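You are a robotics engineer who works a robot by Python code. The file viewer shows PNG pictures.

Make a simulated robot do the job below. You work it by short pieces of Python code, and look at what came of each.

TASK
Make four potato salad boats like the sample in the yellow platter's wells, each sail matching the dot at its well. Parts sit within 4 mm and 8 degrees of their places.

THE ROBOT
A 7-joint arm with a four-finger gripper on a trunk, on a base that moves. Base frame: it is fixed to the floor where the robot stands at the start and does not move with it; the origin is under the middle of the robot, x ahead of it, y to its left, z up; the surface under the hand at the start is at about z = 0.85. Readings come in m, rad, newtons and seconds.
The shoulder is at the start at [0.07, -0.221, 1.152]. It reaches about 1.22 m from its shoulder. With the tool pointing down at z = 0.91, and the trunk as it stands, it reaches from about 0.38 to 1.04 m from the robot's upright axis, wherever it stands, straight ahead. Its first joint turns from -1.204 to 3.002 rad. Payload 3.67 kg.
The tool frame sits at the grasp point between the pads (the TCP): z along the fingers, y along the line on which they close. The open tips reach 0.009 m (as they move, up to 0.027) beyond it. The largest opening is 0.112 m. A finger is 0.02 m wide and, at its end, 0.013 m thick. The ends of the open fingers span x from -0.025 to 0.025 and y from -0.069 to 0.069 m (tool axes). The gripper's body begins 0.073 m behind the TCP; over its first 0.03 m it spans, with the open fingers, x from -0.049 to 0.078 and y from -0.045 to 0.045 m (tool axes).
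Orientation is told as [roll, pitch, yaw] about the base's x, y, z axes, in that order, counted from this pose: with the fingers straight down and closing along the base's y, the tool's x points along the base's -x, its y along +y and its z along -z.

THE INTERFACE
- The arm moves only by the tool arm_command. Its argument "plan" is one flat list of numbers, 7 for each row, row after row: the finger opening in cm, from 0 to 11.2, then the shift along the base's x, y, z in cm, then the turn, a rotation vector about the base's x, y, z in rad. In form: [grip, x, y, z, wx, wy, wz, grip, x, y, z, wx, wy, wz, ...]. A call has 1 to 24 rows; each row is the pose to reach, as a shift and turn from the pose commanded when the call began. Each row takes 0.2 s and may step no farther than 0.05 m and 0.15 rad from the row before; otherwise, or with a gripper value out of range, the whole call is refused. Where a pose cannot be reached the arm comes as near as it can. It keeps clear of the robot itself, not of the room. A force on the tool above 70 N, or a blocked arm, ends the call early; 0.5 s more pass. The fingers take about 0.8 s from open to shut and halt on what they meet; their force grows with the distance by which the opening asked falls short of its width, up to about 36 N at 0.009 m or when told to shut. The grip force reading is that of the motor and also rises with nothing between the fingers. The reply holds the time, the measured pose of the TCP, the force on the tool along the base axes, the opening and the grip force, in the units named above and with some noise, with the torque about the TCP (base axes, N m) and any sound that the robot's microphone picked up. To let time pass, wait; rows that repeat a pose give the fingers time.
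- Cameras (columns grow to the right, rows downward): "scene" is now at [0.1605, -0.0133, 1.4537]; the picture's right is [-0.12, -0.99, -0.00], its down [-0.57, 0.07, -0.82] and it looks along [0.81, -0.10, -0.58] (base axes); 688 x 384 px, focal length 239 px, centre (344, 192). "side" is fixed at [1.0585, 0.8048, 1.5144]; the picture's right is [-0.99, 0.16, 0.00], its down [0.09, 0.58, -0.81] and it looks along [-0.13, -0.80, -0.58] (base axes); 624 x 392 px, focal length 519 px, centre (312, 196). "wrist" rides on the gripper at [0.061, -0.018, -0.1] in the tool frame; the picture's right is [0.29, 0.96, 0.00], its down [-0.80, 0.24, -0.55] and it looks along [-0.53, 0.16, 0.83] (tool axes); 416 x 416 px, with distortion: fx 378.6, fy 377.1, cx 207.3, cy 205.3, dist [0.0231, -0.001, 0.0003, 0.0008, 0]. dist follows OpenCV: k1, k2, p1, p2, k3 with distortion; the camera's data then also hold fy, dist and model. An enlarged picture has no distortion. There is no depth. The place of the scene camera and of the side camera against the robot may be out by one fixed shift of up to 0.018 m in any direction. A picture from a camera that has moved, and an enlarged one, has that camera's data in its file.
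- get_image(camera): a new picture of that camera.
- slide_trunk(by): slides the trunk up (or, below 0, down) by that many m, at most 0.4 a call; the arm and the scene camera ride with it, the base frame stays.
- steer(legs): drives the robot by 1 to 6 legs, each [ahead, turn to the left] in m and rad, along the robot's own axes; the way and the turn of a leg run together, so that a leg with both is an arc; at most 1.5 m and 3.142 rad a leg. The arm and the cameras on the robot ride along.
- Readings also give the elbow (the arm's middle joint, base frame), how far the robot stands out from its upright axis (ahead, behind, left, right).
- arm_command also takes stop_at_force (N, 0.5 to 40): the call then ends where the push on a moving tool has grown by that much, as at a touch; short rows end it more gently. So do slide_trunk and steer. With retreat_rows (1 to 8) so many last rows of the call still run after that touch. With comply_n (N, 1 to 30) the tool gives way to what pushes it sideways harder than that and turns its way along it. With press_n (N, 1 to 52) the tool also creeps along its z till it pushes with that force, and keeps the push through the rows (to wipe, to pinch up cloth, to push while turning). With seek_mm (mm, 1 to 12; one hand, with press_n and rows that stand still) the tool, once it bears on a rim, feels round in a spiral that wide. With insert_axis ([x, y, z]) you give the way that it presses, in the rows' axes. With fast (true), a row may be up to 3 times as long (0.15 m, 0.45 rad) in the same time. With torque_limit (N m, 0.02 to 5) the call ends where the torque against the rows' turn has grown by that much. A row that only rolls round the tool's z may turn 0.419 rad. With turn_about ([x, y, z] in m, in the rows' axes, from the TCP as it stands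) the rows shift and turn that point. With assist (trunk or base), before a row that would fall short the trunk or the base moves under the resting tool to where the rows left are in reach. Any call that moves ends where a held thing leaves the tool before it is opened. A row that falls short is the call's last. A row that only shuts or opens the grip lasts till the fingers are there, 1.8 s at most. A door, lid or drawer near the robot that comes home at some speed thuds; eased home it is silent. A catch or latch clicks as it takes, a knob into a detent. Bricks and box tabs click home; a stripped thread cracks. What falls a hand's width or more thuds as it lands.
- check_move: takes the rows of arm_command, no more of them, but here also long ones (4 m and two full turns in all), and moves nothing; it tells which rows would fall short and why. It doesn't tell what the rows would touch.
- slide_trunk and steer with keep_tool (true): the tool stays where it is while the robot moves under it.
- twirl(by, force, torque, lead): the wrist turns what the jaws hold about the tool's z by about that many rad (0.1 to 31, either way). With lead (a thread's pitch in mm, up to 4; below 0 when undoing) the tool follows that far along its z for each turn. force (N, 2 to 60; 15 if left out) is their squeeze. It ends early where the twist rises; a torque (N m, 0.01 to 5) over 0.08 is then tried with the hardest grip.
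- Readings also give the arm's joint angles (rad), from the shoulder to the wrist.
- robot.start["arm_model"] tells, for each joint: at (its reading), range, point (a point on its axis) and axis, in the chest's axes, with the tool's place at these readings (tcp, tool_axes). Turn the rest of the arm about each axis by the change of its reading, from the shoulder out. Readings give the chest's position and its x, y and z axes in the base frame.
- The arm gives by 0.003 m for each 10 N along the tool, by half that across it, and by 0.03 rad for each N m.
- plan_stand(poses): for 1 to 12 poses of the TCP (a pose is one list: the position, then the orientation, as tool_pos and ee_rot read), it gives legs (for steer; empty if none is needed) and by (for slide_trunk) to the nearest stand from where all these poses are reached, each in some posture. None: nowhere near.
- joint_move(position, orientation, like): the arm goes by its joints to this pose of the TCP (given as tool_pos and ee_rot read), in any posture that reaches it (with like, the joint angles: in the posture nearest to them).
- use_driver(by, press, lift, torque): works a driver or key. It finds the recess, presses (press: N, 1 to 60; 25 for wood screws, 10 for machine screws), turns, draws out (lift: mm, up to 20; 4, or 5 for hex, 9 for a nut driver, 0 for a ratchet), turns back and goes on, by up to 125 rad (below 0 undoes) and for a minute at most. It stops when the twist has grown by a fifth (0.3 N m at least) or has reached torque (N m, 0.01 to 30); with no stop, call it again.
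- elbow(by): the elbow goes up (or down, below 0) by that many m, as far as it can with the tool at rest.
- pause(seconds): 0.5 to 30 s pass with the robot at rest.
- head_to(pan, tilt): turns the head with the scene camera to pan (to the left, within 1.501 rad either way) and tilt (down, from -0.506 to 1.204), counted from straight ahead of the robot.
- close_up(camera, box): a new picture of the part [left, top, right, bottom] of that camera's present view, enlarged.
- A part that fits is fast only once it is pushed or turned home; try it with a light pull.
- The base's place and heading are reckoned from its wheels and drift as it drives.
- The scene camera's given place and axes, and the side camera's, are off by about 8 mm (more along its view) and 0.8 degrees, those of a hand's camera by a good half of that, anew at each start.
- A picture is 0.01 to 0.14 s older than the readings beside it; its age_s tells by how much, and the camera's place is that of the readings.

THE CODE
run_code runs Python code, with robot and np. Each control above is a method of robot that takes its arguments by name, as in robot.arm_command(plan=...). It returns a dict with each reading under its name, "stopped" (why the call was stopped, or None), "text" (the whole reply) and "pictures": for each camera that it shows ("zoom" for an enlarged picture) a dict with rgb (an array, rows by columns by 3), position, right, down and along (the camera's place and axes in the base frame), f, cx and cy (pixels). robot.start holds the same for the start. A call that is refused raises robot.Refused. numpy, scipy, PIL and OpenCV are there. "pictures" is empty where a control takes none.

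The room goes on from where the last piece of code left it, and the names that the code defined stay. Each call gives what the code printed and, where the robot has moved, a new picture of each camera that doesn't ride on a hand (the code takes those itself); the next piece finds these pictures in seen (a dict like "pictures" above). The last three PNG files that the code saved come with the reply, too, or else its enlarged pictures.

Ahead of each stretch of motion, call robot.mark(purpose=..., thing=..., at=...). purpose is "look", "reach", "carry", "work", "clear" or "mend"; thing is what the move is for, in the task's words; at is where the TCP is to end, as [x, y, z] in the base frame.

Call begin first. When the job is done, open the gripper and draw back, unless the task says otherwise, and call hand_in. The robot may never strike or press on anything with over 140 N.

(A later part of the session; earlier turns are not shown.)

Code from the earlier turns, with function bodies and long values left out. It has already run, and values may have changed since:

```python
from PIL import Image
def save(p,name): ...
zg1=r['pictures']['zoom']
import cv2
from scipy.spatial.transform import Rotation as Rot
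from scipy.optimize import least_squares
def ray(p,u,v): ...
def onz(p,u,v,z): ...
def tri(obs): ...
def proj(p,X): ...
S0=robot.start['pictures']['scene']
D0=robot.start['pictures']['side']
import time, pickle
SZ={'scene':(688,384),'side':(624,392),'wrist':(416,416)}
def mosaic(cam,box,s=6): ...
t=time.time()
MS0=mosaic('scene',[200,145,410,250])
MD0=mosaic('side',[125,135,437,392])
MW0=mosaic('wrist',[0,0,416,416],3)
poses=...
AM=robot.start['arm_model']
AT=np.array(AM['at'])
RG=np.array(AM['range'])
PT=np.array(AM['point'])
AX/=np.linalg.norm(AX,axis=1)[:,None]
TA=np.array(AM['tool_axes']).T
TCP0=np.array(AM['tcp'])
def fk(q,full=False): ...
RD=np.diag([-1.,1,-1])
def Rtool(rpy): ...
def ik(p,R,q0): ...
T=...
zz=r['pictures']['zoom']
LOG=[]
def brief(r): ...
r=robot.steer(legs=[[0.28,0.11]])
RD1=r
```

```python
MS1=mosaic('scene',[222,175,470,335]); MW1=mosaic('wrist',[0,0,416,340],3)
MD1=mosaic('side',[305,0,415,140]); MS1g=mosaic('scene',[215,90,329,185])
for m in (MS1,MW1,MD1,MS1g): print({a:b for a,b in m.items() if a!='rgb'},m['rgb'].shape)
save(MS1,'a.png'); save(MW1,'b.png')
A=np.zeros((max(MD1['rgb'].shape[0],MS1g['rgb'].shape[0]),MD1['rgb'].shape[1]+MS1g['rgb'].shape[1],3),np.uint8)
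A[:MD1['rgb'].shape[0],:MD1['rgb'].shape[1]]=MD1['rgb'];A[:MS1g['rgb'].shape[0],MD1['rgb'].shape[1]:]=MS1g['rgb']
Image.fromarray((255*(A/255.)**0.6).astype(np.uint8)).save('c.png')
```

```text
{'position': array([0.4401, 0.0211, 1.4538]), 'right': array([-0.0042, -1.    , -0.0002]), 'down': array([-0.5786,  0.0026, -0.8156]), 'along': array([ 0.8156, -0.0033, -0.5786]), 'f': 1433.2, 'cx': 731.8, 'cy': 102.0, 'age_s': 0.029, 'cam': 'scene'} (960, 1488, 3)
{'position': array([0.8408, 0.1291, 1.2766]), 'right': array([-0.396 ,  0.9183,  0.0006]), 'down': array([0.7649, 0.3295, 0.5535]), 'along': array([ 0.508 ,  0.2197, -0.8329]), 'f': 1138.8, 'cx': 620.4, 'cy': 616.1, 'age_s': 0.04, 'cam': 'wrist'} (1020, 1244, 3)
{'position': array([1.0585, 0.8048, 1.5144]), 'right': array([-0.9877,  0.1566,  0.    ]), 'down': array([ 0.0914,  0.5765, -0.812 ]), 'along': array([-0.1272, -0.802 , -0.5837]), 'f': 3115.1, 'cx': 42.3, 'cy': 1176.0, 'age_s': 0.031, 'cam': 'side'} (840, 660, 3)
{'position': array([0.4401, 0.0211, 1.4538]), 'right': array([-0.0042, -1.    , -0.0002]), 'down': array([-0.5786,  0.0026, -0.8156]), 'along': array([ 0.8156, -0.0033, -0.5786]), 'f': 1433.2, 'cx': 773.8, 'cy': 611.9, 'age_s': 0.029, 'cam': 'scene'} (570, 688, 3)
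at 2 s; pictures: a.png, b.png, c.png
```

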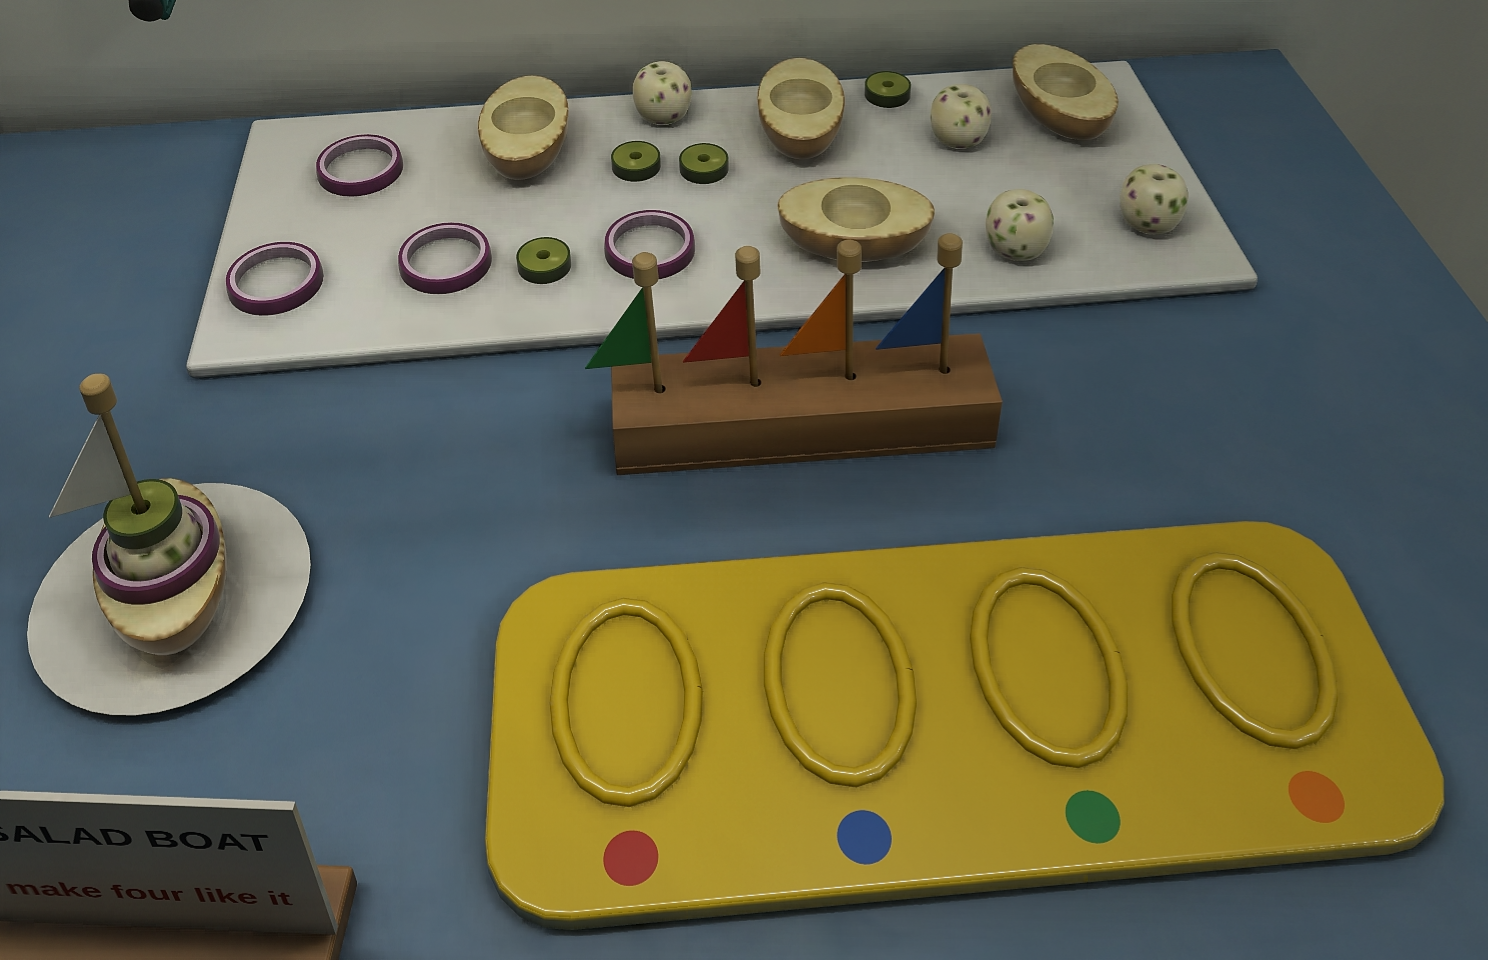

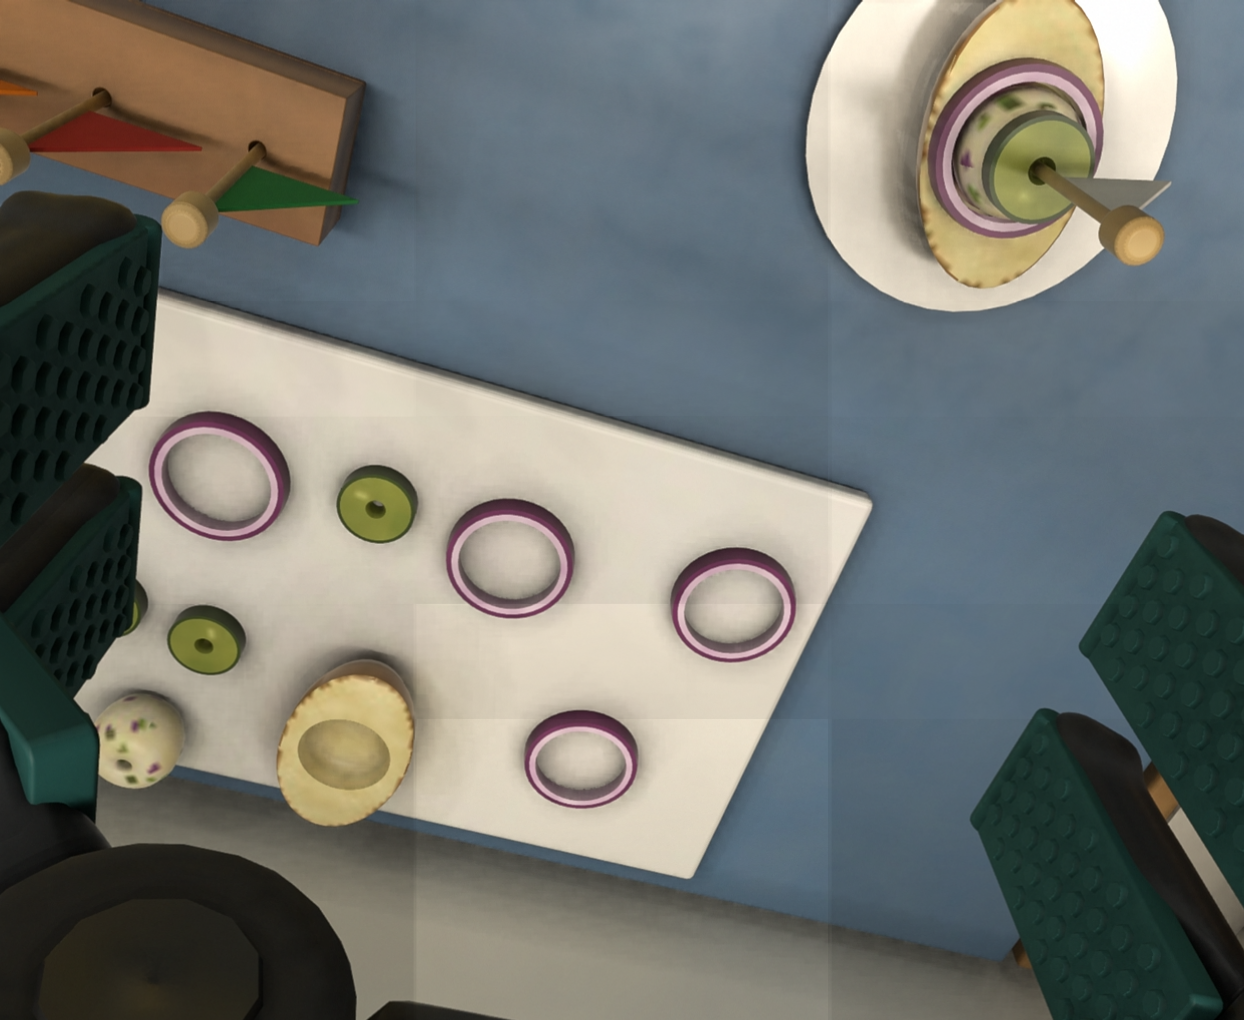

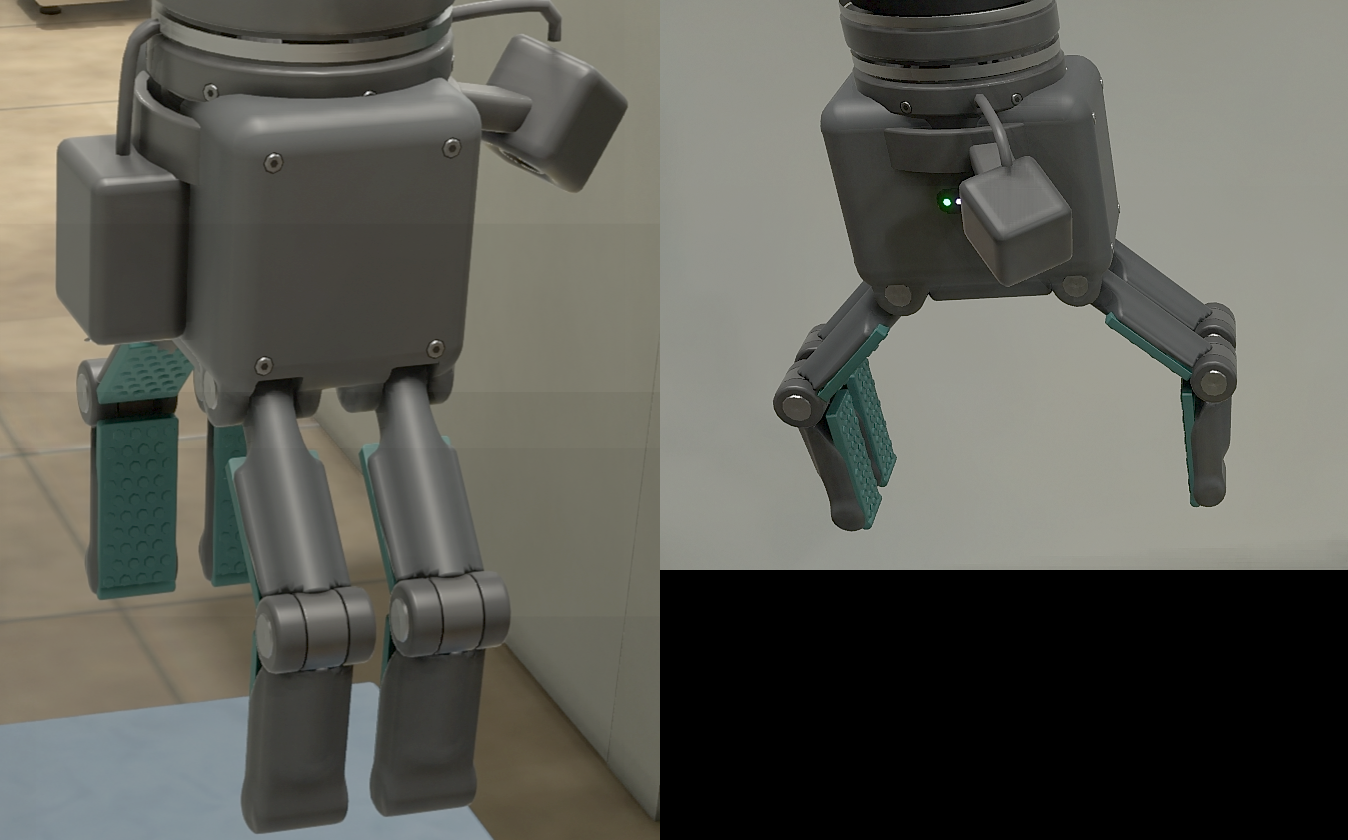

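```python
from scipy.ndimage import map_coordinates, gaussian_filter
from scipy.sparse import lil_matrix
def axes(p):
    C=np.array([p['right'],p['down'],p['along']]).T; U,_,Vt=np.linalg.svd(C); return U@Vt
def smooth(p):
    if 'sm' not in p: p['sm']=cv2.GaussianBlur(p['rgb'].astype(np.float32),(0,0),0.9)
    return p['sm']
def circ(c,r,th): return np.stack([c[0]+r*np.cos(th),c[1]+r*np.sin(th),np.full_like(th,c[2])],-1)
def edges(p,X,Xo,score,win,minq=0.35):
    "X curve pts, Xo pts a bit outside; score(rgb)->scalar that is high inside. returns idx,uv,normal"
    u=proj(p,X); t=np.roll(u,-1,0)-np.roll(u,1,0); n=np.stack([t[:,1],-t[:,0]],-1); n/=np.linalg.norm(n,axis=1)[:,None]
    n*=np.sign(((proj(p,Xo)-u)*n).sum(1))[:,None]
    s=np.arange(-win-1,win+1.01,0.25); P=u[:,None,:]+s[None,:,None]*n[:,None,:]
    im=smooth(p); H,W=im.shape[:2]
    ok=(P[...,0].min(1)>1)&(P[...,0].max(1)<W-2)&(P[...,1].min(1)>1)&(P[...,1].max(1)<H-2)
    V=np.stack([map_coordinates(im[...,c],[P[...,1]-OFF,P[...,0]-OFF],order=1) for c in range(3)],-1)
    f=score(V); g=(f[:,:-8]-f[:,8:]); sg=s[4:-4]
    k=g.argmax(1); q=g.max(1); out=np.zeros(len(u))
    for i in range(len(u)):
        a=max(0,k[i]-6);b=min(len(sg),k[i]+7); w=np.clip(g[i,a:b]-0.5*q[i],0,None)+1e-9; out[i]=(w*sg[a:b]).sum()/w.sum()
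    ok&=(k>0)&(k<len(sg)-1)
    if ok.sum()<3: return np.array([],int),np.zeros((0,2)),np.zeros((0,2))
    ok&=q>minq*np.percentile(q[ok],75)
    return np.where(ok)[0],(u+out[:,None]*n)[ok],n[ok]
OFF=0.5   # pixel index = coordinate - 0.5
lum=lambda V:V.mean(-1)
SC={'dot_r':lambda V:-V[...,1]+V[...,2]*0.3,'dot_b':lambda V:V[...,2]-V[...,0],'dot_g':lambda V:-V[...,0],'dot_o':lambda V:-V[...,1]+V[...,2],
    'ring':lambda V:V[...,1],'pk':lambda V:V[...,0]+V[...,1]-V[...,2],'hole':lambda V:-lum(V),'hol':lambda V:-lum(V),'plate':lambda V:V[...,0],'hull':lambda V:V[...,1]}
def fit2d(p,c,r,kind,z=None,wins=(8,4,3),N=72,fixr=False):
    "fit horizontal circle at given height in one view"
    c=np.array(c,float); th=np.linspace(0,2*np.pi,N,endpoint=False)
    for win in wins:
        i,uv,n=edges(p,circ(c,r,th),circ(c,r*1.1,th),SC[kind],win)
        if len(i)<N/5: return None
        f=lambda x:((proj(p,circ([x[0],x[1],c[2]],r if fixr else x[2],th[i]))-uv)*n).sum(1)
        s=least_squares(f,[c[0],c[1],r],loss='cauchy',f_scale=0.6,x_scale=1e-3); c[:2]=s.x[:2]; r=r if fixr else s.x[2]
    res=f(s.x); inl=np.abs(res)<1.0
    return dict(c=c,r=r,uv=proj(p,c)[0],n=int(inl.sum()),rms=float(np.sqrt((res[inl]**2).mean())) if inl.any() else 9,pts=uv[inl],th=th[i][inl],nrm=n[inl])
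VIEWS={'S0':(MS0,'scene',0),'D0':(MD0,'side',0),'W0':(MW0,'wrist',0),'S1':(MS1,'scene',1),'W1':(MW1,'wrist',1)}
F={ # name: kind, r, z, picks
'dR':('dot_r',.0115,.876,dict(S0=(610.5,550),D0=(1756,546),W0=(512,343),S1=(631,858))),
'dB':('dot_b',.0115,.876,dict(S0=(780,525),D0=(1652,382),W0=(264,290),S1=(864,837))),
'dG':('dot_g',.0115,.876,dict(S0=(943,502),D0=(1562,239),S1=(1093,817))),
'dO':('dot_o',.0115,.876,dict(S0=(1100,479),D0=(1482,113),S1=(1316,797))),
'r1':('ring',.0235,.887,dict(S0=(369,153),D0=(332,1163),S1=(359,159),W1=(581,766))),
'r2':('ring',.0235,.887,dict(S0=(306,230),D0=(757,1200),S1=(274,271),W1=(733,611),W0=(756,1016))),
'r3':('ring',.0235,.887,dict(S0=(446,208),D0=(678,928),S1=(444,251),W1=(510,565),W0=(582,1002))),
'r4':('ring',.0235,.887,dict(D0=(630,646),S1=(649,238),W1=(218,481))),
'p1':('pk',.0125,.888,dict(S0=(527,205),D0=(682,780),S1=(543,254),W1=(376,509),W0=(479,977))),
'p2':('pk',.0125,.888,dict(D0=(358,698),S1=(636,155),W1=(204,645))),
'p3':('pk',.0125,.888,dict(D0=(375,604),S1=(703,157))),
'p4':('pk',.0125,.888,dict(S0=(805,79),D0=(148,391),S1=(887,84))),
'hA':('hol',.018,.907,dict(S0=(505,109),D0=(265,829),S1=(523,115),W1=(343,754))),
'hB':('hol',.018,.907,dict(S0=(733,85),D0=(246,446),S1=(801,96))),
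'hC':('hol',.018,.907,dict(D0=(600,370),S1=(856,207))),
'hD':('hol',.018,.907,dict(S0=(945,62),D0=(236,163),S1=(1064,80))),
'pS':('pk',.0125,.932,dict(S0=(220,355),D0=(1563,974),S1=(141,507),W1=(1042,171),W0=(931,811))),
'plate':('plate',.058,.868,dict(D0=(1547,1135),S1=(170,592),W0=(905,716))),
}
OBS={}
for k,(kind,r0,z,pk) in F.items():
    for vn,(u,v) in pk.items():
        p=VIEWS[vn][0]; o=fit2d(p,onz(p,u,v,z),r0,kind,wins=(14,8,4,3) if kind=='plate' else ((6,4,3) if vn in('D0','W1') else (4,3,2)))
        if o is None: print(k,vn,'fail'); continue
        OBS[k,vn]=o; print(k,vn,o['c'],round(o['r'],4),o['n'],round(o['rms'],2),np.round(o['uv']-[u,v],1))
```

```text
dR S0 [0.7314 0.0592 0.876 ] 0.0109 72 0.05 [0.2 0.2]
dR D0 [0.7316 0.0592 0.876 ] 0.0107 72 0.09 [0.5 0.6]
dR W0 [0.7247 0.0532 0.876 ] 0.0104 72 0.04 [-0.1  0.6]
dR S1 [0.7327 0.0603 0.876 ] 0.011 72 0.05 [-0.1 -0.3]
dB S0 [ 0.7393 -0.0347  0.876 ] 0.011 72 0.06 [-0.1  0.5]
dB D0 [ 0.7383 -0.0337  0.876 ] 0.0107 72 0.1 [0.5 0.5]
dB W0 [ 0.7316 -0.036   0.876 ] 0.0104 72 0.08 [-0.4  1.3]
dB S1 [ 0.7407 -0.0336  0.876 ] 0.011 72 0.06 [ 0.3 -0.1]
dG S0 [ 0.7472 -0.1287  0.876 ] 0.0109 72 0.06 [-0.  -0.3]
dG D0 [ 0.7451 -0.1266  0.876 ] 0.0108 72 0.07 [-0.1  0.2]
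dG S1 [ 0.7486 -0.1278  0.876 ] 0.011 72 0.05 [-0.3 -0.5]
dO S0 [ 0.7551 -0.223   0.876 ] 0.0109 72 0.09 [ 0.4 -0.2]
dO D0 [ 0.7518 -0.2194  0.876 ] 0.0108 72 0.09 [0.1 0.1]
dO S1 [ 0.7566 -0.2221  0.876 ] 0.011 72 0.07 [ 0.3 -0.5]
r1 S0 [1.1733 0.2567 0.887 ] 0.0243 59 0.11 [-0.4 -0.9]
r1 D0 [1.1755 0.2539 0.887 ] 0.0243 72 0.15 [-2.7 -1.4]
r1 S1 [1.1762 0.2597 0.887 ] 0.0244 72 0.1 [-0.5  0.2]
r1 W1 [1.1604 0.2478 0.887 ] 0.0232 72 0.07 [-0.2  0.8]
r2 S0 [1.0657 0.2846 0.887 ] 0.0243 68 0.13 [-1.3 -0.7]
r2 D0 [1.069  0.2826 0.887 ] 0.0243 72 0.14 [-1.1 -1.7]
r2 S1 [1.0684 0.2872 0.887 ] 0.0244 72 0.11 [-0.9  0.8]
r2 W1 [1.0584 0.274  0.887 ] 0.0232 72 0.07 [1.1 1.4]
r2 W0 [1.0469 0.2685 0.887 ] 0.0234 72 0.08 [0.6 0.8]
r3 S0 [1.0829 0.1874 0.887 ] 0.0243 69 0.1 [-0.7 -0. ]
r3 D0 [1.0847 0.1858 0.887 ] 0.0243 72 0.13 [-1.1 -0.1]
r3 S1 [1.0857 0.19   0.887 ] 0.0244 72 0.09 [-0.1  0.7]
r3 W1 [1.0739 0.1817 0.887 ] 0.0232 72 0.08 [-0.5  0.9]
r3 W0 [1.0624 0.1755 0.887 ] 0.0234 72 0.22 [0.3 0.2]
r4 D0 [1.0941 0.0648 0.887 ] 0.0243 72 0.13 [-0.7  0.9]
r4 S1 [1.0972 0.0682 0.887 ] 0.0244 65 0.09 [0.3 0.4]
r4 W1 [1.0836 0.0664 0.887 ] 0.0232 72 0.09 [-1.5  2.5]
p1 S0 [1.0775 0.1277 0.888 ] 0.0141 69 0.12 [-0.1  0.6]
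p1 D0 [1.0807 0.128  0.888 ] 0.0143 72 0.1 [0.  0.5]
p1 S1 [1.0812 0.1303 0.888 ] 0.0143 72 0.08 [0.3 1.2]
p1 W1 [1.0698 0.1254 0.888 ] 0.0136 72 0.07 [-0.3  0.4]
p1 W0 [1.0571 0.1186 0.888 ] 0.0136 72 0.09 [0.6 0. ]
p2 D0 [1.1752 0.0772 0.888 ] 0.0143 72 0.1 [-0.2  0.9]
p2 S1 [1.1773 0.0804 0.888 ] 0.0143 72 0.1 [-0.3  1.2]
p2 W1 [1.1602 0.0781 0.888 ] 0.0136 72 0.05 [0.  0.9]
p3 D0 [1.1718 0.0335 0.888 ] 0.0143 72 0.1 [-0.3  0.9]
p3 S1 [1.1745 0.0363 0.888 ] 0.0142 72 0.09 [0.7 1.6]
p4 S0 [ 1.2547 -0.0935  0.888 ] 0.0142 72 0.23 [ 0.6 -0.4]
p4 D0 [ 1.2523 -0.0932  0.888 ] 0.0143 66 0.19 [-0.6  0.5]
p4 S1 [ 1.2584 -0.0906  0.888 ] 0.0144 72 0.22 [0.8 0.3]
hA S0 [1.1932 0.1508 0.907 ] 0.0206 72 0.13 [-0.4  0.6]
hA D0 fail
hA S1 [1.1965 0.1537 0.907 ] 0.0206 72 0.13 [0.3 0.3]
hA W1 [1.1778 0.1471 0.907 ] 0.0195 72 0.16 [1.2 1.5]
hB S0 [ 1.2138 -0.0307  0.907 ] 0.0207 72 0.15 [-0.4 -0.1]
hB D0 [ 1.2122 -0.0305  0.907 ] 0.0205 66 0.12 [-0.2 -0.1]
hB S1 [ 1.2171 -0.0279  0.907 ] 0.0207 72 0.12 [-0.1  0.3]
hC D0 [ 1.0985 -0.0564  0.907 ] 0.0204 59 0.12 [-0.2 -2.7]
hC S1 [ 1.1025 -0.0558  0.907 ] 0.0207 72 0.13 [-0.1 -0.5]
hD S0 [ 1.2323 -0.2091  0.907 ] 0.0207 72 0.11 [-0.4  1. ]
hD D0 [ 1.2275 -0.2069  0.907 ] 0.0205 62 0.11 [0.4 0.1]
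hD S1 [ 1.2357 -0.2065  0.907 ] 0.0207 72 0.11 [ 0.6 -0.2]
pS S0 [0.86   0.2835 0.932 ] 0.0146 69 0.15 [-0.1  1.3]
pS D0 [0.8625 0.2813 0.932 ] 0.0144 48 0.1 [2.2 0.2]
pS S1 [0.8617 0.2853 0.932 ] 0.0145 62 0.12 [-0.1  0.2]
pS W1 [0.8614 0.2706 0.932 ] 0.0136 66 0.1 [-0.1  0.2]
pS W0 [0.8472 0.2653 0.932 ] 0.0138 65 0.28 [0.7 0.7]
plate D0 fail
plate S1 [0.8643 0.2865 0.868 ] 0.0642 64 0.25 [ 2.2 -1.7]
plate W0 [0.8521 0.2689 0.868 ] 0.0616 54 0.34 [-2.2  8. ]
at 2 s; pictures: none, as the robot has not moved
```

```python
def toolpose(r): return np.array(r['tool_pos']),Rtool(r['ee_rot'])
for nm,p,r in (('0',MW0,robot.start),('1',MW1,RD1)):
    t,R=toolpose(r); print(R.T@(p['position']-t),(R.T@axes(p)).T.ravel())
def crop(p,u,v,h=30,s=5,g=0.6):
    M=np.array([[s,0,-(u-OFF-h)*s-0.5+0.0],[0,s,-(v-OFF-h)*s-0.5]],float)
    a=cv2.warpAffine(p['rgb'],M,(2*h*s,2*h*s),flags=cv2.INTER_CUBIC); a=(255*(a/255.)**g).astype(np.uint8)
    c=h*s; cv2.line(a,(c-6,c),(c+6,c),(255,0,0),1); cv2.line(a,(c,c-6),(c,c+6),(255,0,0),1); return a
def sheet(L,n,name):
    while len(L)%n: L.append(np.zeros_like(L[0]))
    Image.fromarray(np.vstack([np.hstack(L[i:i+n]) for i in range(0,len(L),n)])).save(name)
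FC=[(1165,513),(1080,650),(1041,710),(971,820),(160,228),(149,404),(142,484),(133,625)]
sheet([crop(MW1,u,v,40,4,0.45) for u,v in FC],4,'a.png')
GP=[(MD1,273,162),(MD1,451,147),(MD1,264,365),(MD1,435,348),(MD1,266,636),(MD1,400,626),(MD1,86,402),(MD1,209,389),(MS1g,136,407),(MS1g,553,382),(MS1g,238,294),(MS1g,415,287)]
sheet([crop(p,u,v,25,5,0.5) for p,u,v in GP],6,'b.png')
```

```text
[ 0.0619 -0.0189 -0.1001] [ 0.2898  0.9571  0.0015 -0.7966  0.242  -0.5539 -0.5305  0.1593  0.8326]
[ 0.0618 -0.0193 -0.0996] [ 0.289   0.9573 -0.0009 -0.798   0.2403 -0.5527 -0.5289  0.1604  0.8334]
at 2 s; pictures: a.png, b.png
```

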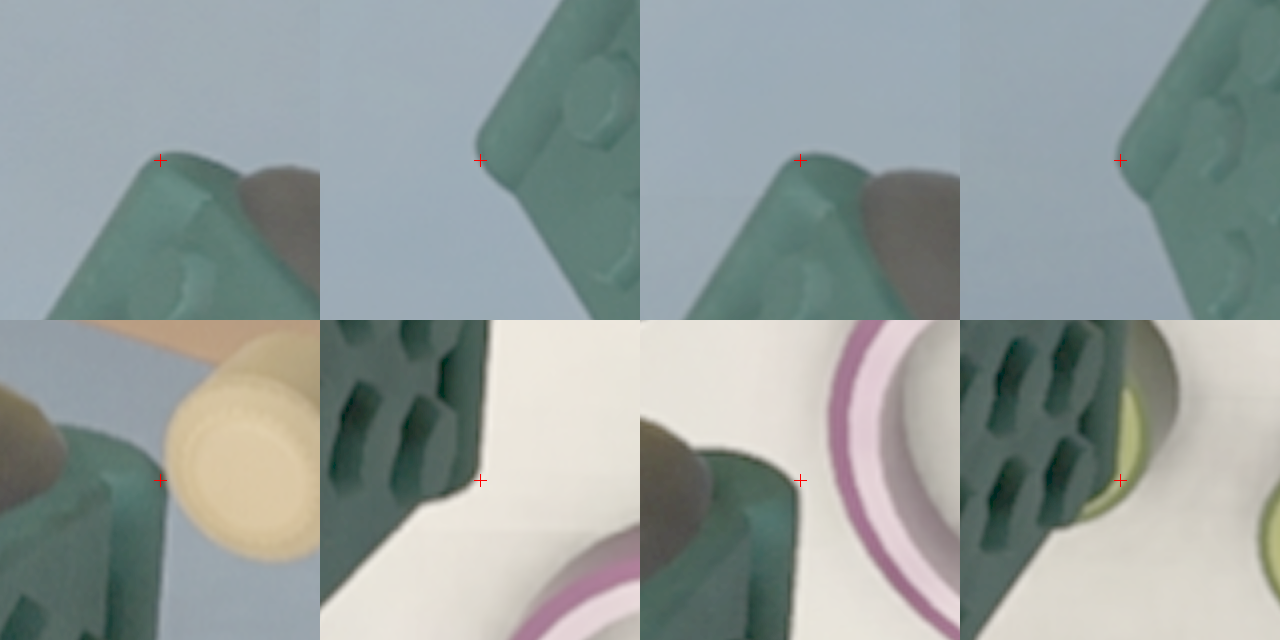

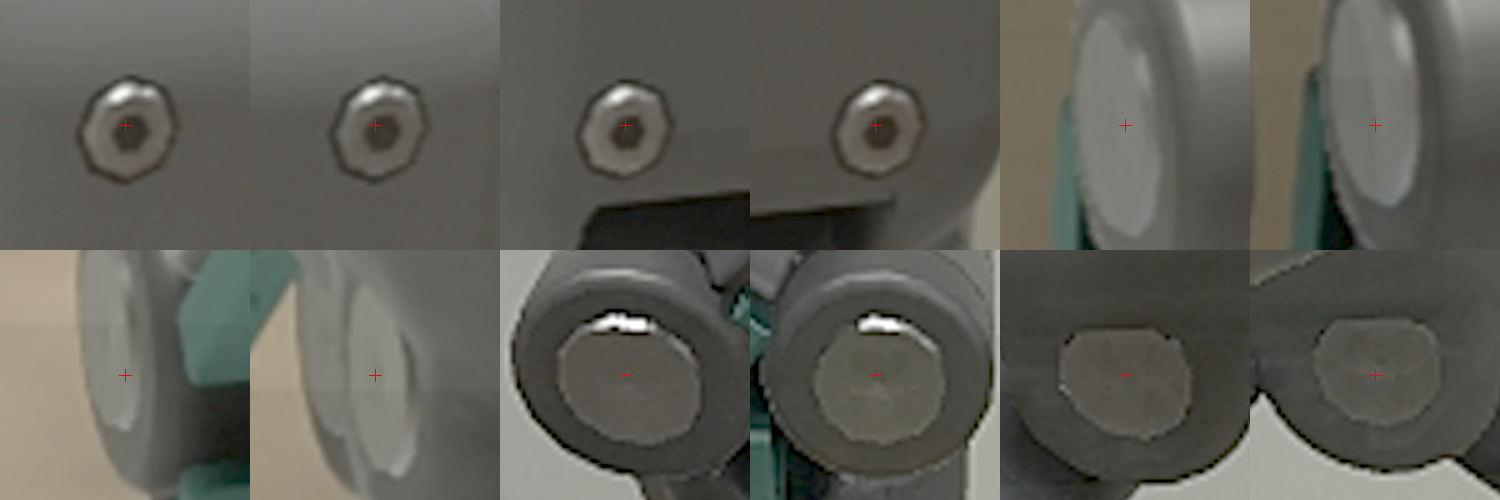

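```python
class Par:
    def __init__(s): s.n={};s.x0=[];s.sig=[];s.x=[]
    def add(s,k,v,sig,init=None):
        if k in s.n: return
        v=np.atleast_1d(v).astype(float); s.n[k]=slice(len(s.x0),len(s.x0)+len(v)); s.x0+=list(v); s.sig+=list(np.broadcast_to(sig,v.shape)); s.x+=list(v if init is None else np.atleast_1d(init))
    def __getitem__(s,k): return np.array(s.x)[s.n[k]]
PA=Par()
PA.add('scene',np.zeros(6),[.015]*3+[.014]*3); PA.add('side',np.zeros(6),[.015]*3+[.014]*3); PA.add('wrist',np.zeros(6),[.004]*3+[.008]*3)
PA.add('e0',np.zeros(3),[.005,.005,.01])
def rv(w):
    return Rot.from_rotvec(w).as_matrix()
def e0T(g):
    e=g('e0'); return rv([0,0,e[2]]),np.array([e[0],e[1],0])
def corr(p,cam,g=None,ep=1,vn=None):
    g=g or PA.__getitem__
    C=axes(p); d=g(cam).copy()
    if vn is not None and cam!='side': d=d+g('v'+vn)
    o=np.array(p['position'])+C@d[:3]; C=C@rv(d[3:])
    if ep==0 and cam!='side':
        R,t=e0T(g); o=R@o+t; C=R@C
    q=dict(p); q.update(position=o,right=C[:,0],down=C[:,1],along=C[:,2]); return q
VIEWS.update(D1g=(MD1,'side',1),S1g=(MS1g,'scene',1),D0g=(zg1,'side',0))
TOOL={'0':(toolpose(robot.start),0),'1':(toolpose(RD1),1)}
PA.add('tip',[.056,.009,.0005],[.0005,.0005,.0005]); PA.add('scr',[.02,.04,-.08,-.13],.02); PA.add('pin1',[.027,.065,-.04],[.003,.02,.02]); PA.add('pin2',[.029,.03,-.07],[.005,.02,.02])
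def gpt(g,key):
    k=key[0]
    if k=='tip':
        w,z,e=g('tip'); xc,sx,sy=key[1:]; return np.array([xc+sx*(.01-e),sy*w,z-.0005])
    if k=='scr':
        a,b,z1,z2=g('scr'); return np.array([key[1]*a,b,(z1,z2)[key[2]]])
    a,b,c=g(k); return np.array([key[1]*a+key[3],key[2]*b,c])
GO=[]
for (u,v),key in zip([(1165,513),(1080,650),(1041,710),(971,820),(160,226),(148,403),(141,482),(131,624)],[('tip',xc,sx,sy) for sy in(1,-1) for xc in(.015,-.015) for sx in(1,-1)]):
    GO+=[('W0','0',key,u,v,6.),('W1','1',key,u,v,6.)]
GO+=[('D1g','1',('scr',-1,1),274,163.5,1),('D1g','1',('scr',1,1),452,148.5,1),('D1g','1',('scr',-1,0),264.7,366.3,1),('D1g','1',('scr',1,0),435.7,349.3,1),
 ('D0g','0',('scr',-1,0),324.5,108.3,1.5),('D0g','0',('scr',1,0),416,104.3,1.5),
 ('D1g','1',('pin1',-1,1,0),264.5,636,1.5),('D1g','1',('pin1',-1,1,.03),399.5,620,2),('D1g','1',('pin1',-1,-1,0),83.5,394,2.5),('D1g','1',('pin2',-1,1,0),210,389,2.5),
 ('S1g','1',('pin1',1,1,0),136.8,408.8,.7),('S1g','1',('pin1',1,-1,0),554,383.6,.7),('S1g','1',('pin2',1,1,0),238,294.3,.8),('S1g','1',('pin2',1,-1,0),415.6,285.3,.8),
 ('W1','1',('pin2',1,-1,0),152,978,4),('W0','0',('pin2',1,-1,0),152,978,4)]
def zkey(k):
    return {'d':'z_dot','r':'z_ring','p':'z_pk','h':'z_hull'}[k[0]] if (len(k)==2 and k!='pS') else 'z_'+k
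def addfeat(k,kind,c,r):
    PA.add('f'+k,c[:2],.05); PA.add(zkey(k),c[2],.05); PA.add('r_'+kind[:3],r,.01)
CO=[]
def addobs(k,vn,o,kind,p,sig=0.3):
    addfeat(k,kind,o['c'],o['r'])
    dist=np.linalg.norm(o['c']-p['position'])
    CO.append((k,vn,kind,o['uv'].copy(),o['r']/dist*p['f'],sig))
for (k,vn),o in OBS.items():
    if k=='plate': continue
    addobs(k,vn,o,F[k][0],VIEWS[vn][0],0.3 if o['rms']<.16 else .6)
def solveBA(verbose=True):
    for vn,(p,cam,ep) in VIEWS.items():
        if cam!='side': PA.add('v'+vn,np.zeros(6),[.0003]*3+[.0008]*3)
    for tn in TOOL: PA.add('t'+tn,np.zeros(6),[.0003]*3+[.0008]*3)
    x0=np.array(PA.x0);sig=np.array(PA.sig)
    light={vn:({k:v for k,v in p.items() if k not in('rgb','sm')},cam,ep) for vn,(p,cam,ep) in VIEWS.items()}
    def res(x,parts=False):
        g=lambda k:x[PA.n[k]]
        V={vn:corr(p,cam,g,ep,{'S1g':'S1'}.get(vn,vn)) for vn,(p,cam,ep) in light.items()}
        a=[];b=[]
        for k,vn,kind,uv,rp,s in CO:
            c=np.r_[g('f'+k),g(zkey(k))]; q=V[vn]; X=c-q['position']; z=X@q['along']; f=q['f']
            a.append([((X@q['right'])/z*f+q['cx']-uv[0])/s,((X@q['down'])/z*f+q['cy']-uv[1])/s,(g('r_'+kind[:3])[0]/np.linalg.norm(X)*f-rp)/(s*1.3)])
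        TT={}
        for tn,((t,R),ep) in TOOL.items():
            d=g('t'+tn); t=t+d[:3]; R=rv(d[3:])@R
            if ep==0: R0_,t0=e0T(g); t=R0_@t+t0; R=R0_@R
            TT[tn]=t,R
        for vn,tn,key,u,v,s in GO:
            t,R=TT[tn]; b.append((proj(V[vn],t+R@gpt(g,key))[0]-[u,v])/s)
        if parts: return np.array(a),np.array(b)
        return np.r_[np.ravel(a),np.ravel(b),(x-x0)/sig]
    s=least_squares(res,np.array(PA.x),x_scale=np.minimum(sig,.003),loss='soft_l1',f_scale=2.,max_nfev=25)
    PA.x=list(s.x); a,b=res(s.x,True); cov=np.linalg.inv(s.jac.T@s.jac); sd=np.sqrt(np.diag(cov))
    print('rms circ',np.sqrt((a**2).mean(0)),'grip',np.sqrt((b**2).mean()))
    for c,e in zip(CO,a):
        if np.abs(e).max()>3: print('  out',c[:2],e)
    for c,e in zip(GO,b):
        if np.abs(e).max()>2.5: print('  out',c[:3],e)
    if verbose:
        for k in PA.n:
            if k[0] not in 'vt' or k=='tip': print(k,PA[k],'+-',sd[PA.n[k]])
    return sd
t=time.time(); sd=solveBA(); print(time.time()-t)
```

```text
rms circ [0.4814 0.4215 0.3127] grip 0.5005507028378855
scene [ 0.0098  0.0134  0.0115  0.0004 -0.0027  0.0057] +- [0.0015 0.0012 0.0035 0.001  0.0021 0.0015]
side [ 0.0055  0.0055  0.0117  0.0005 -0.0044 -0.0073] +- [0.0017 0.0014 0.0051 0.0005 0.002  0.0015]
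wrist [-0.0005  0.0011 -0.009   0.0035 -0.0007  0.0001] +- [0.0004 0.0007 0.0012 0.0014 0.0017 0.002 ]
e0 [0.0055 0.0003 0.0035] +- [0.0019 0.0011 0.0008]
tip [0.0562 0.0079 0.0002] +- [0.0004 0.0009 0.0002]
scr [ 0.0187  0.0399 -0.0881 -0.1296] +- [0.0002 0.001  0.0012 0.0013]
pin1 [ 0.0262  0.0683 -0.0417] +- [0.0005 0.0005 0.0011]
pin2 [ 0.027   0.0278 -0.0794] +- [0.0006 0.0002 0.0011]
fdR [0.7298 0.0535] +- [0.0012 0.0009]
z_dot [0.8677] +- [0.0027]
r_dot [0.0108] +- [0.0001]
fdB [ 0.7373 -0.039 ] +- [0.0012 0.0014]
fdG [ 0.7447 -0.1315] +- [0.0013 0.0021]
fdO [ 0.7521 -0.2239] +- [0.0014 0.0027]
fr1 [1.171  0.2507] +- [0.0022 0.0011]
z_ring [0.8766] +- [0.0026]
r_rin [0.0242] +- [0.0002]
fr2 [1.0644 0.2782] +- [0.0015 0.0011]
fr3 [1.0809 0.1817] +- [0.0016 0.0007]
fr4 [1.0912 0.061 ] +- [0.0016 0.0009]
fp1 [1.0774 0.1227] +- [0.0015 0.0007]
z_pk [0.8764] +- [0.0026]
r_pk [0.0143] +- [0.0001]
fp2 [1.1723 0.073 ] +- [0.0022 0.001 ]
fp3 [1.1692 0.0293] +- [0.0022 0.0012]
fp4 [ 1.2506 -0.0963] +- [0.0028 0.002 ]
fhA [1.1917 0.1456] +- [0.0023 0.0009]
z_hull [0.8954] +- [0.0025]
r_hol [0.0205] +- [0.0002]
fhB [ 1.2102 -0.0343] +- [0.0025 0.0016]
fhC [ 1.0967 -0.0617] +- [0.0018 0.0016]
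fhD [ 1.2268 -0.2105] +- [0.0027 0.0027]
fpS [0.8584 0.2756] +- [0.0006 0.001 ]
z_pS [0.9226] +- [0.0023]
11.096107959747314
at 2 s; pictures: none, as the robot has not moved
```

```python
def CV(vn):
    p,cam,ep=VIEWS[vn]; smooth(p); return corr(p,cam,None,ep,vn)
def ell(x,th):
    cx,cy,z,a,b,yaw=x; X=a*np.cos(th);Y=b*np.sin(th)
    return np.stack([cx+X*np.cos(yaw)-Y*np.sin(yaw),cy+X*np.sin(yaw)+Y*np.cos(yaw),np.full_like(th,z)],-1)
def draw(p,curves,box=None,s=1,g=0.8):
    a=p['rgb']; l,t,r_,b=box if box is not None else (0,0,a.shape[1],a.shape[0]); l,t,r_,b=map(int,(l,t,r_,b))
    M=np.array([[s,0,(-l+.5)*s-.5],[0,s,(-t+.5)*s-.5]],float)
    a=cv2.warpAffine(a,M,(int((r_-l)*s),int((b-t)*s)),flags=cv2.INTER_CUBIC if s>=1 else cv2.INTER_AREA); a=(255*(a/255.)**g).astype(np.uint8)
    for X in curves:
        u=(proj(p,X)-[l,t])*s-.5
        for q in u:
            if np.abs(q).max()<1e4: cv2.circle(a,(int(round(q[0]*8)),int(round(q[1]*8))),9,(255,0,0) if len(u)>1 else (0,255,255),-1,cv2.LINE_AA,3)
    return a
def around(p,c,curves,half=0.06,size=400,g=0.8):
    u=proj(p,c)[0]; h=half*p['f']/np.linalg.norm(np.array(c)-p['position']); h=int(h); l,t=int(u[0])-h,int(u[1])-h
    a=draw(p,curves,(l,t,l+2*h,t+2*h),size/(2*h),g); return cv2.resize(a,(size,size))
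def fitell(ps,x,free,score,wins=(8,5,3),N=90,minq=.3):
    x=np.array(x,float); th=np.linspace(0,2*np.pi,N,endpoint=False)
    for win in wins:
        E=[]
        for p in ps:
            xo=x.copy(); xo[3:5]*=1.1
            E.append(edges(p,ell(x,th),ell(xo,th),score,win,minq))
        def f(y):
            xx=x.copy(); xx[free]=y
            return np.concatenate([((proj(p,ell(xx,th[i]))-uv)*n).sum(1) for p,(i,uv,n) in zip(ps,E) if len(i)])
        s=least_squares(f,x[free],loss='cauchy',f_scale=.7,x_scale=np.array([1e-3]*5+[.02])[free]); x[free]=s.x
    r=f(s.x); return x,int((np.abs(r)<1.2).sum()),len(r),float(np.median(np.abs(r)))
TH=np.linspace(0,2*np.pi,48,endpoint=False)
S1,D0c,W1,W0,S0c=[CV(v) for v in('S1','D0','W1','W0','S0')]
zh=PA['z_hull'][0]; L=[]; HUL={}
for k,yaw in dict(hA=0.03,hB=.0,hC=1.57,hD=.13).items():
    ps=[S1,D0c]+([W1] if k=='hA' else [])
    x,*st=fitell(ps,[*PA['f'+k],zh,.046,.026,yaw],[0,1,3,4,5],lambda V:V[...,0]+V[...,1]-1.6*V[...,2],wins=(14,10,6,4))
    HUL[k]=x; print(k,x,st)
    L+=[around(p,x[:3],[ell(x,TH)],.06,350) for p in (S1,D0c)]
x,*st=fitell([W1,D0c,S1],[*PA['fpS'],zh-.008,.046,.026,.45],[0,1,2,3,4,5],lambda V:V[...,0]+V[...,1]-1.8*V[...,2],wins=(20,14,10,6,4)); print('sample',x,st); HUL['S']=x
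L+=[around(p,x[:3],[ell(x,TH)],.06,350) for p in (S1,D0c,W1)]
sheet(L,4,'a.png')
```

```text
hA [ 1.1906  0.1456  0.8954  0.0463  0.028  -0.0082] [206, 257, 0.39205664632205645]
hB [ 1.2097 -0.0338  0.8954  0.046   0.0279 -0.0376] [138, 179, 0.5726944071006309]
hC [ 1.0966 -0.0603  0.8954  0.0464  0.0278  1.4992] [141, 174, 0.40586494658816846]
hD [ 1.226  -0.2102  0.8954  0.0459  0.028   0.3509] [134, 160, 0.2928018260767179]
sample [0.8585 0.2754 0.8886 0.0462 0.0284 0.3751] [207, 225, 0.38855473751765895]
at 2 s; pictures: a.png
```

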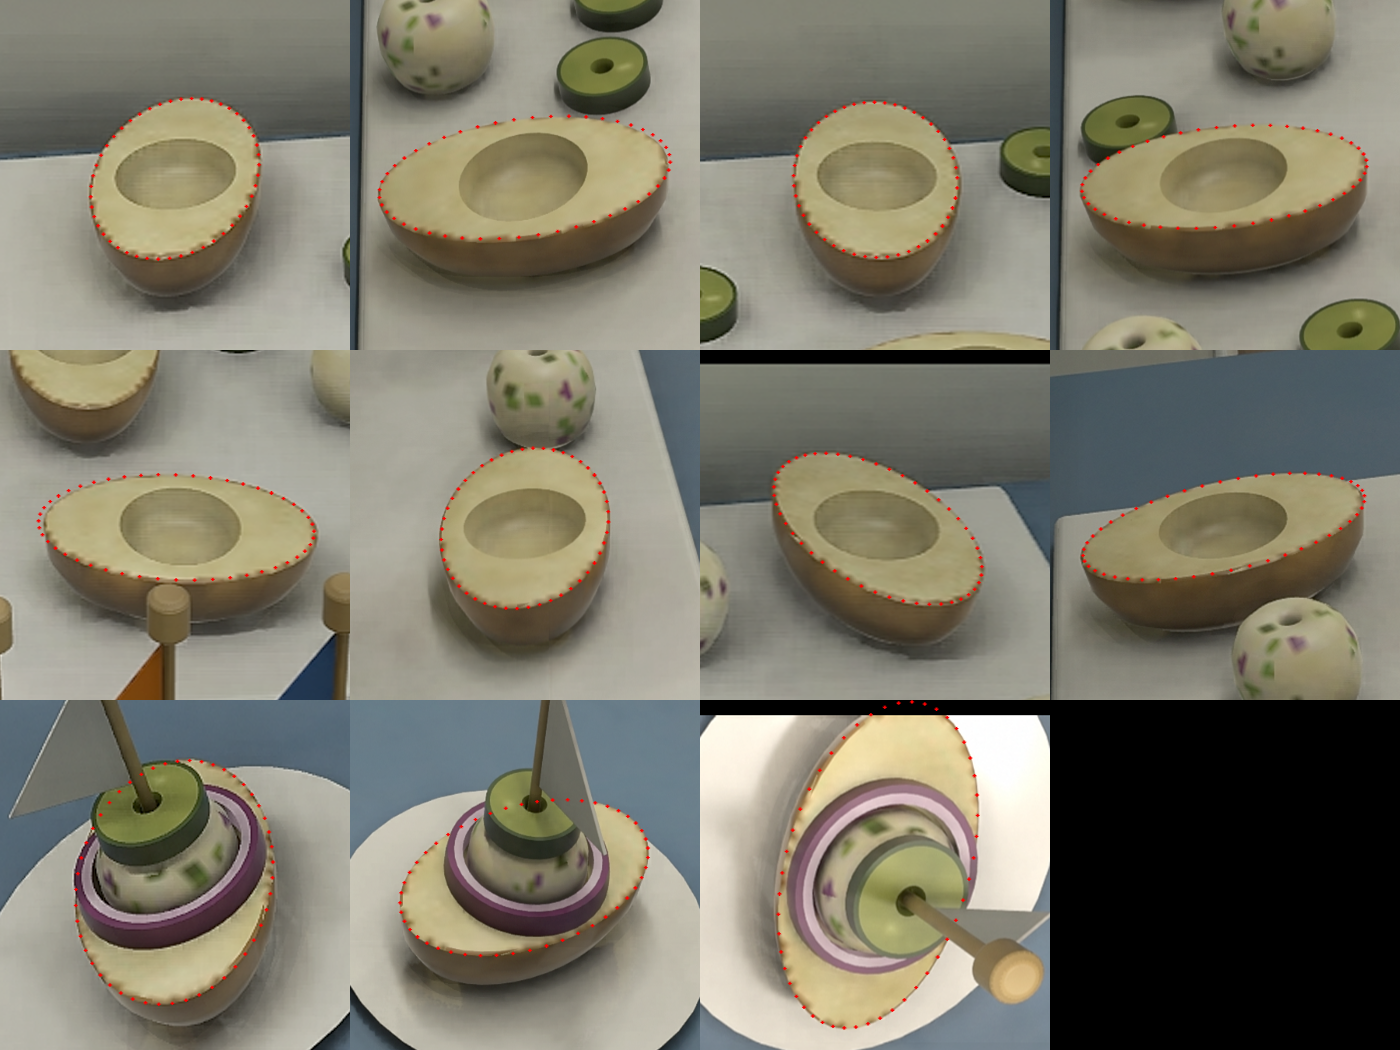

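```python
def top(p,c,z,half=(.06,.06),res=.0003,yaw=0.,g=0.8,grid=None):
    "top view: up = +x(yawed), left = +y"
    nx,ny=int(2*half[0]/res),int(2*half[1]/res)
    U,V=np.meshgrid(half[1]-(np.arange(ny)+.5)*res,half[0]-(np.arange(nx)+.5)*res)
    X=np.stack([c[0]+V*np.cos(yaw)-U*np.sin(yaw),c[1]+V*np.sin(yaw)+U*np.cos(yaw),np.full_like(U,z)],-1).reshape(-1,3)
    u=(proj(p,X)-OFF).reshape(nx,ny,2).astype(np.float32)
    a=cv2.remap(p['rgb'],u[...,0],u[...,1],cv2.INTER_CUBIC); a=(255*(a/255.)**g).astype(np.uint8)
    if grid is not None:
        for (A_,B_) in grid:
            for t in np.linspace(0,2*np.pi,60,endpoint=False):
                cv2.circle(a,(int(round(((half[1]-B_*np.sin(t))/res-.5)*8)),int(round(((half[0]-A_*np.cos(t))/res-.5)*8))),7,(255,0,0),-1,cv2.LINE_AA,3)
    return a
def dots():
    D=np.array([PA['fd'+k] for k in 'RBGO']); d=D[0]-D[3]; return D,np.arctan2(d[1],d[0])-np.pi/2
D,pyaw=dots(); print(pyaw,np.linalg.norm(np.diff(D,axis=0),axis=1))
ex=np.array([np.cos(pyaw),np.sin(pyaw)])
zd=PA['z_dot'][0]
L=[top(p,D[i]+ex*.069,zd+.002,(.055,.04),.00025,pyaw,grid=[(.046,.032),(.039,.025)]) for p,i in((S1,0),(D0c,0),(W0,0),(S1,3),(D0c,3))]
sheet(L,5,'a.png')
def yawscan(ps,c,z,a,b,y0):
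    ys=y0+np.linspace(-.2,.2,81); th=np.linspace(0,2*np.pi,240,endpoint=False); S=[]
    for y in ys:
        s=0
        for p in ps:
            im=smooth(p); V=[]
            for d in(-.0009,.0009):
                u=proj(p,ell([c[0],c[1],z,a+d,b+d,y],th))-OFF; V.append(np.stack([map_coordinates(im[...,k],[u[:,1],u[:,0]],order=1) for k in range(3)],-1))
            s+=np.sqrt(np.linalg.norm(V[0]-V[1],axis=1)).mean()
        S.append(s)
    S=np.array(S); w=np.clip(S-(S.max()-.3*(S.max()-S.min())),0,None); return (w*ys).sum()/w.sum()
L=[]
for k in('hA','hB','hC','hD'):
    ps=[S1,D0c]+([W1] if k=='hA' else [])
    ys=[yawscan([p],PA['f'+k],zh,.0457,.0277,HUL[k][5]) for p in ps]; print(k,np.array(ys)); HUL[k][5]=np.mean(ys); HUL[k][:2]=PA['f'+k]
    L+=[top(p,PA['f'+k],zh,(.055,.04),.00025,HUL[k][5],grid=[(.0457,.0277)]) for p in ps[:2]]
print('S',[yawscan([p],PA['fpS'],.8886,.0457,.0277,.375) for p in(S1,D0c,W1)])
sheet(L,4,'b.png')
mast=np.r_[PA['fpS']]
tip,e=tri([(S1,49.5,517),(D0c,1657,1041),(W1,1171,182.5),(S0c,149,360)]); print('sailtip',tip,e,np.arctan2(*(tip[:2]-mast)[::-1])-np.pi/2,np.linalg.norm(tip[:2]-mast))
for n,o in dict(knobS=[(S1,98,393),(D0c,1591,762),(W1,1130,235)],holeG=[(S1,659.5,388.5),(D0c,1060.5,546),(W1,257,151)],holeR=[(S1,755.5,382.5),(D0c,1028,452.5),(W1,101.5,98)],holeO=[(S1,850.5,376),(D0c,998.5,366)],holeB=[(S1,945,370),(D0c,970.5,285.5)],
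   knG=[(S1,645,269),(D0c,1061,338),(W1,190,220)],knR=[(S1,747.5,263),(D0c,1027,247.5)],knO=[(S1,849,257),(D0c,995.5,165)],knB=[(S1,950,250),(D0c,966,88)],
   tipG=[(S1,585,369),(D0c,1086,574),(W1,358,202)],tipR=[(S1,682,363),(D0c,1051,476),(W1,202,148)],tipO=[(S1,779,356),(D0c,1019,386)],tipB=[(S1,875,350),(D0c,989,301)],
   b1=[(S1,660,72),(D0c,153,616),(W1,123,765)],b2=[(S1,962,95),(D0c,295,247)],b3=[(S1,1022,202),(D0c,613,192)],b4=[(S1,1159,177),(D0c,548,76)],
   b1c=[(S1,661.5,93),(D0c,162,661)],b2c=[(S1,961,116),(D0c,301.5,288)],b3c=[(S1,1020,225),(D0c,616,232)],b4c=[(S1,1154,200),(D0c,551.5,116.5)],
   tabcorner=[(S1,1277,50),(D0c,50,36)],rackbot=[(S1,617,474),(D0c,1154,671)],traytop=[(S1,188,366),(D0c,1030,1298),(W1,871,503)]).items(): print(n,*tri(o))
```

```text
0.08030656621616417 [0.0928 0.0927 0.0927]
hA [-0.0058 -0.0263 -0.0086]
hB [-0.0248 -0.0104]
hC [1.5091 1.5174]
hD [0.3535 0.3512]
S [np.float64(0.3716398224873623), np.float64(0.3574571684559554), np.float64(0.3416075066718815)]
sailtip [0.8456 0.3085 0.9326] [0.0002 0.0003 0.0002 0.0004] 0.37089063928293164 0.035324532572219146
knobS [0.8585 0.2753 0.9948] [0.0003 0.0001 0.0003]
holeG [0.9565 0.0494 0.8913] [0.0001 0.0001 0.0001]
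holeR [0.9604 0.0001 0.8911] [0.0001 0.     0.0001]
holeO [ 0.9643 -0.0491  0.8911] [0. 0.]
holeB [ 0.9683 -0.0985  0.8909] [0.0001 0.0001]
knG [0.9561 0.0534 0.9734] [0.0002 0.0002 0.0003]
knR [0.9601 0.0042 0.9734] [0. 0.]
knO [ 0.9641 -0.045   0.9732] [0. 0.]
knB [ 0.9683 -0.0944  0.9733] [0.0001 0.0001]
tipG [0.9534 0.0861 0.9094] [0.0002 0.0002 0.0001]
tipR [0.9572 0.0371 0.9092] [0.0004 0.0004 0.0003]
tipO [ 0.9615 -0.0119  0.9091] [0.0002 0.0002]
tipB [ 0.9655 -0.0612  0.9092] [0.0004 0.0004]
b1 [1.2287 0.0579 0.9032] [0.0007 0.0002 0.0007]
b2 [ 1.1999 -0.138   0.903 ] [0.0003 0.0003]
b3 [ 1.0899 -0.1579  0.9033] [0. 0.]
b4 [ 1.1127 -0.2438  0.9031] [0.0002 0.0002]
b1c [1.2292 0.0581 0.8858] [0. 0.]
b2c [ 1.2004 -0.1388  0.8855] [0. 0.]
b3c [ 1.0904 -0.1589  0.8855] [0.0002 0.0002]
b4c [ 1.1132 -0.2439  0.8851] [0.0003 0.0003]
tabcorner [ 1.3232 -0.3911  0.8545] [0.0004 0.0004]
rackbot [0.9305 0.0718 0.8562] [0.0004 0.0004]
traytop [0.9994 0.3101 0.8663] [0.0003 0.0003 0.0002]
at 2 s; pictures: a.png, b.png
```

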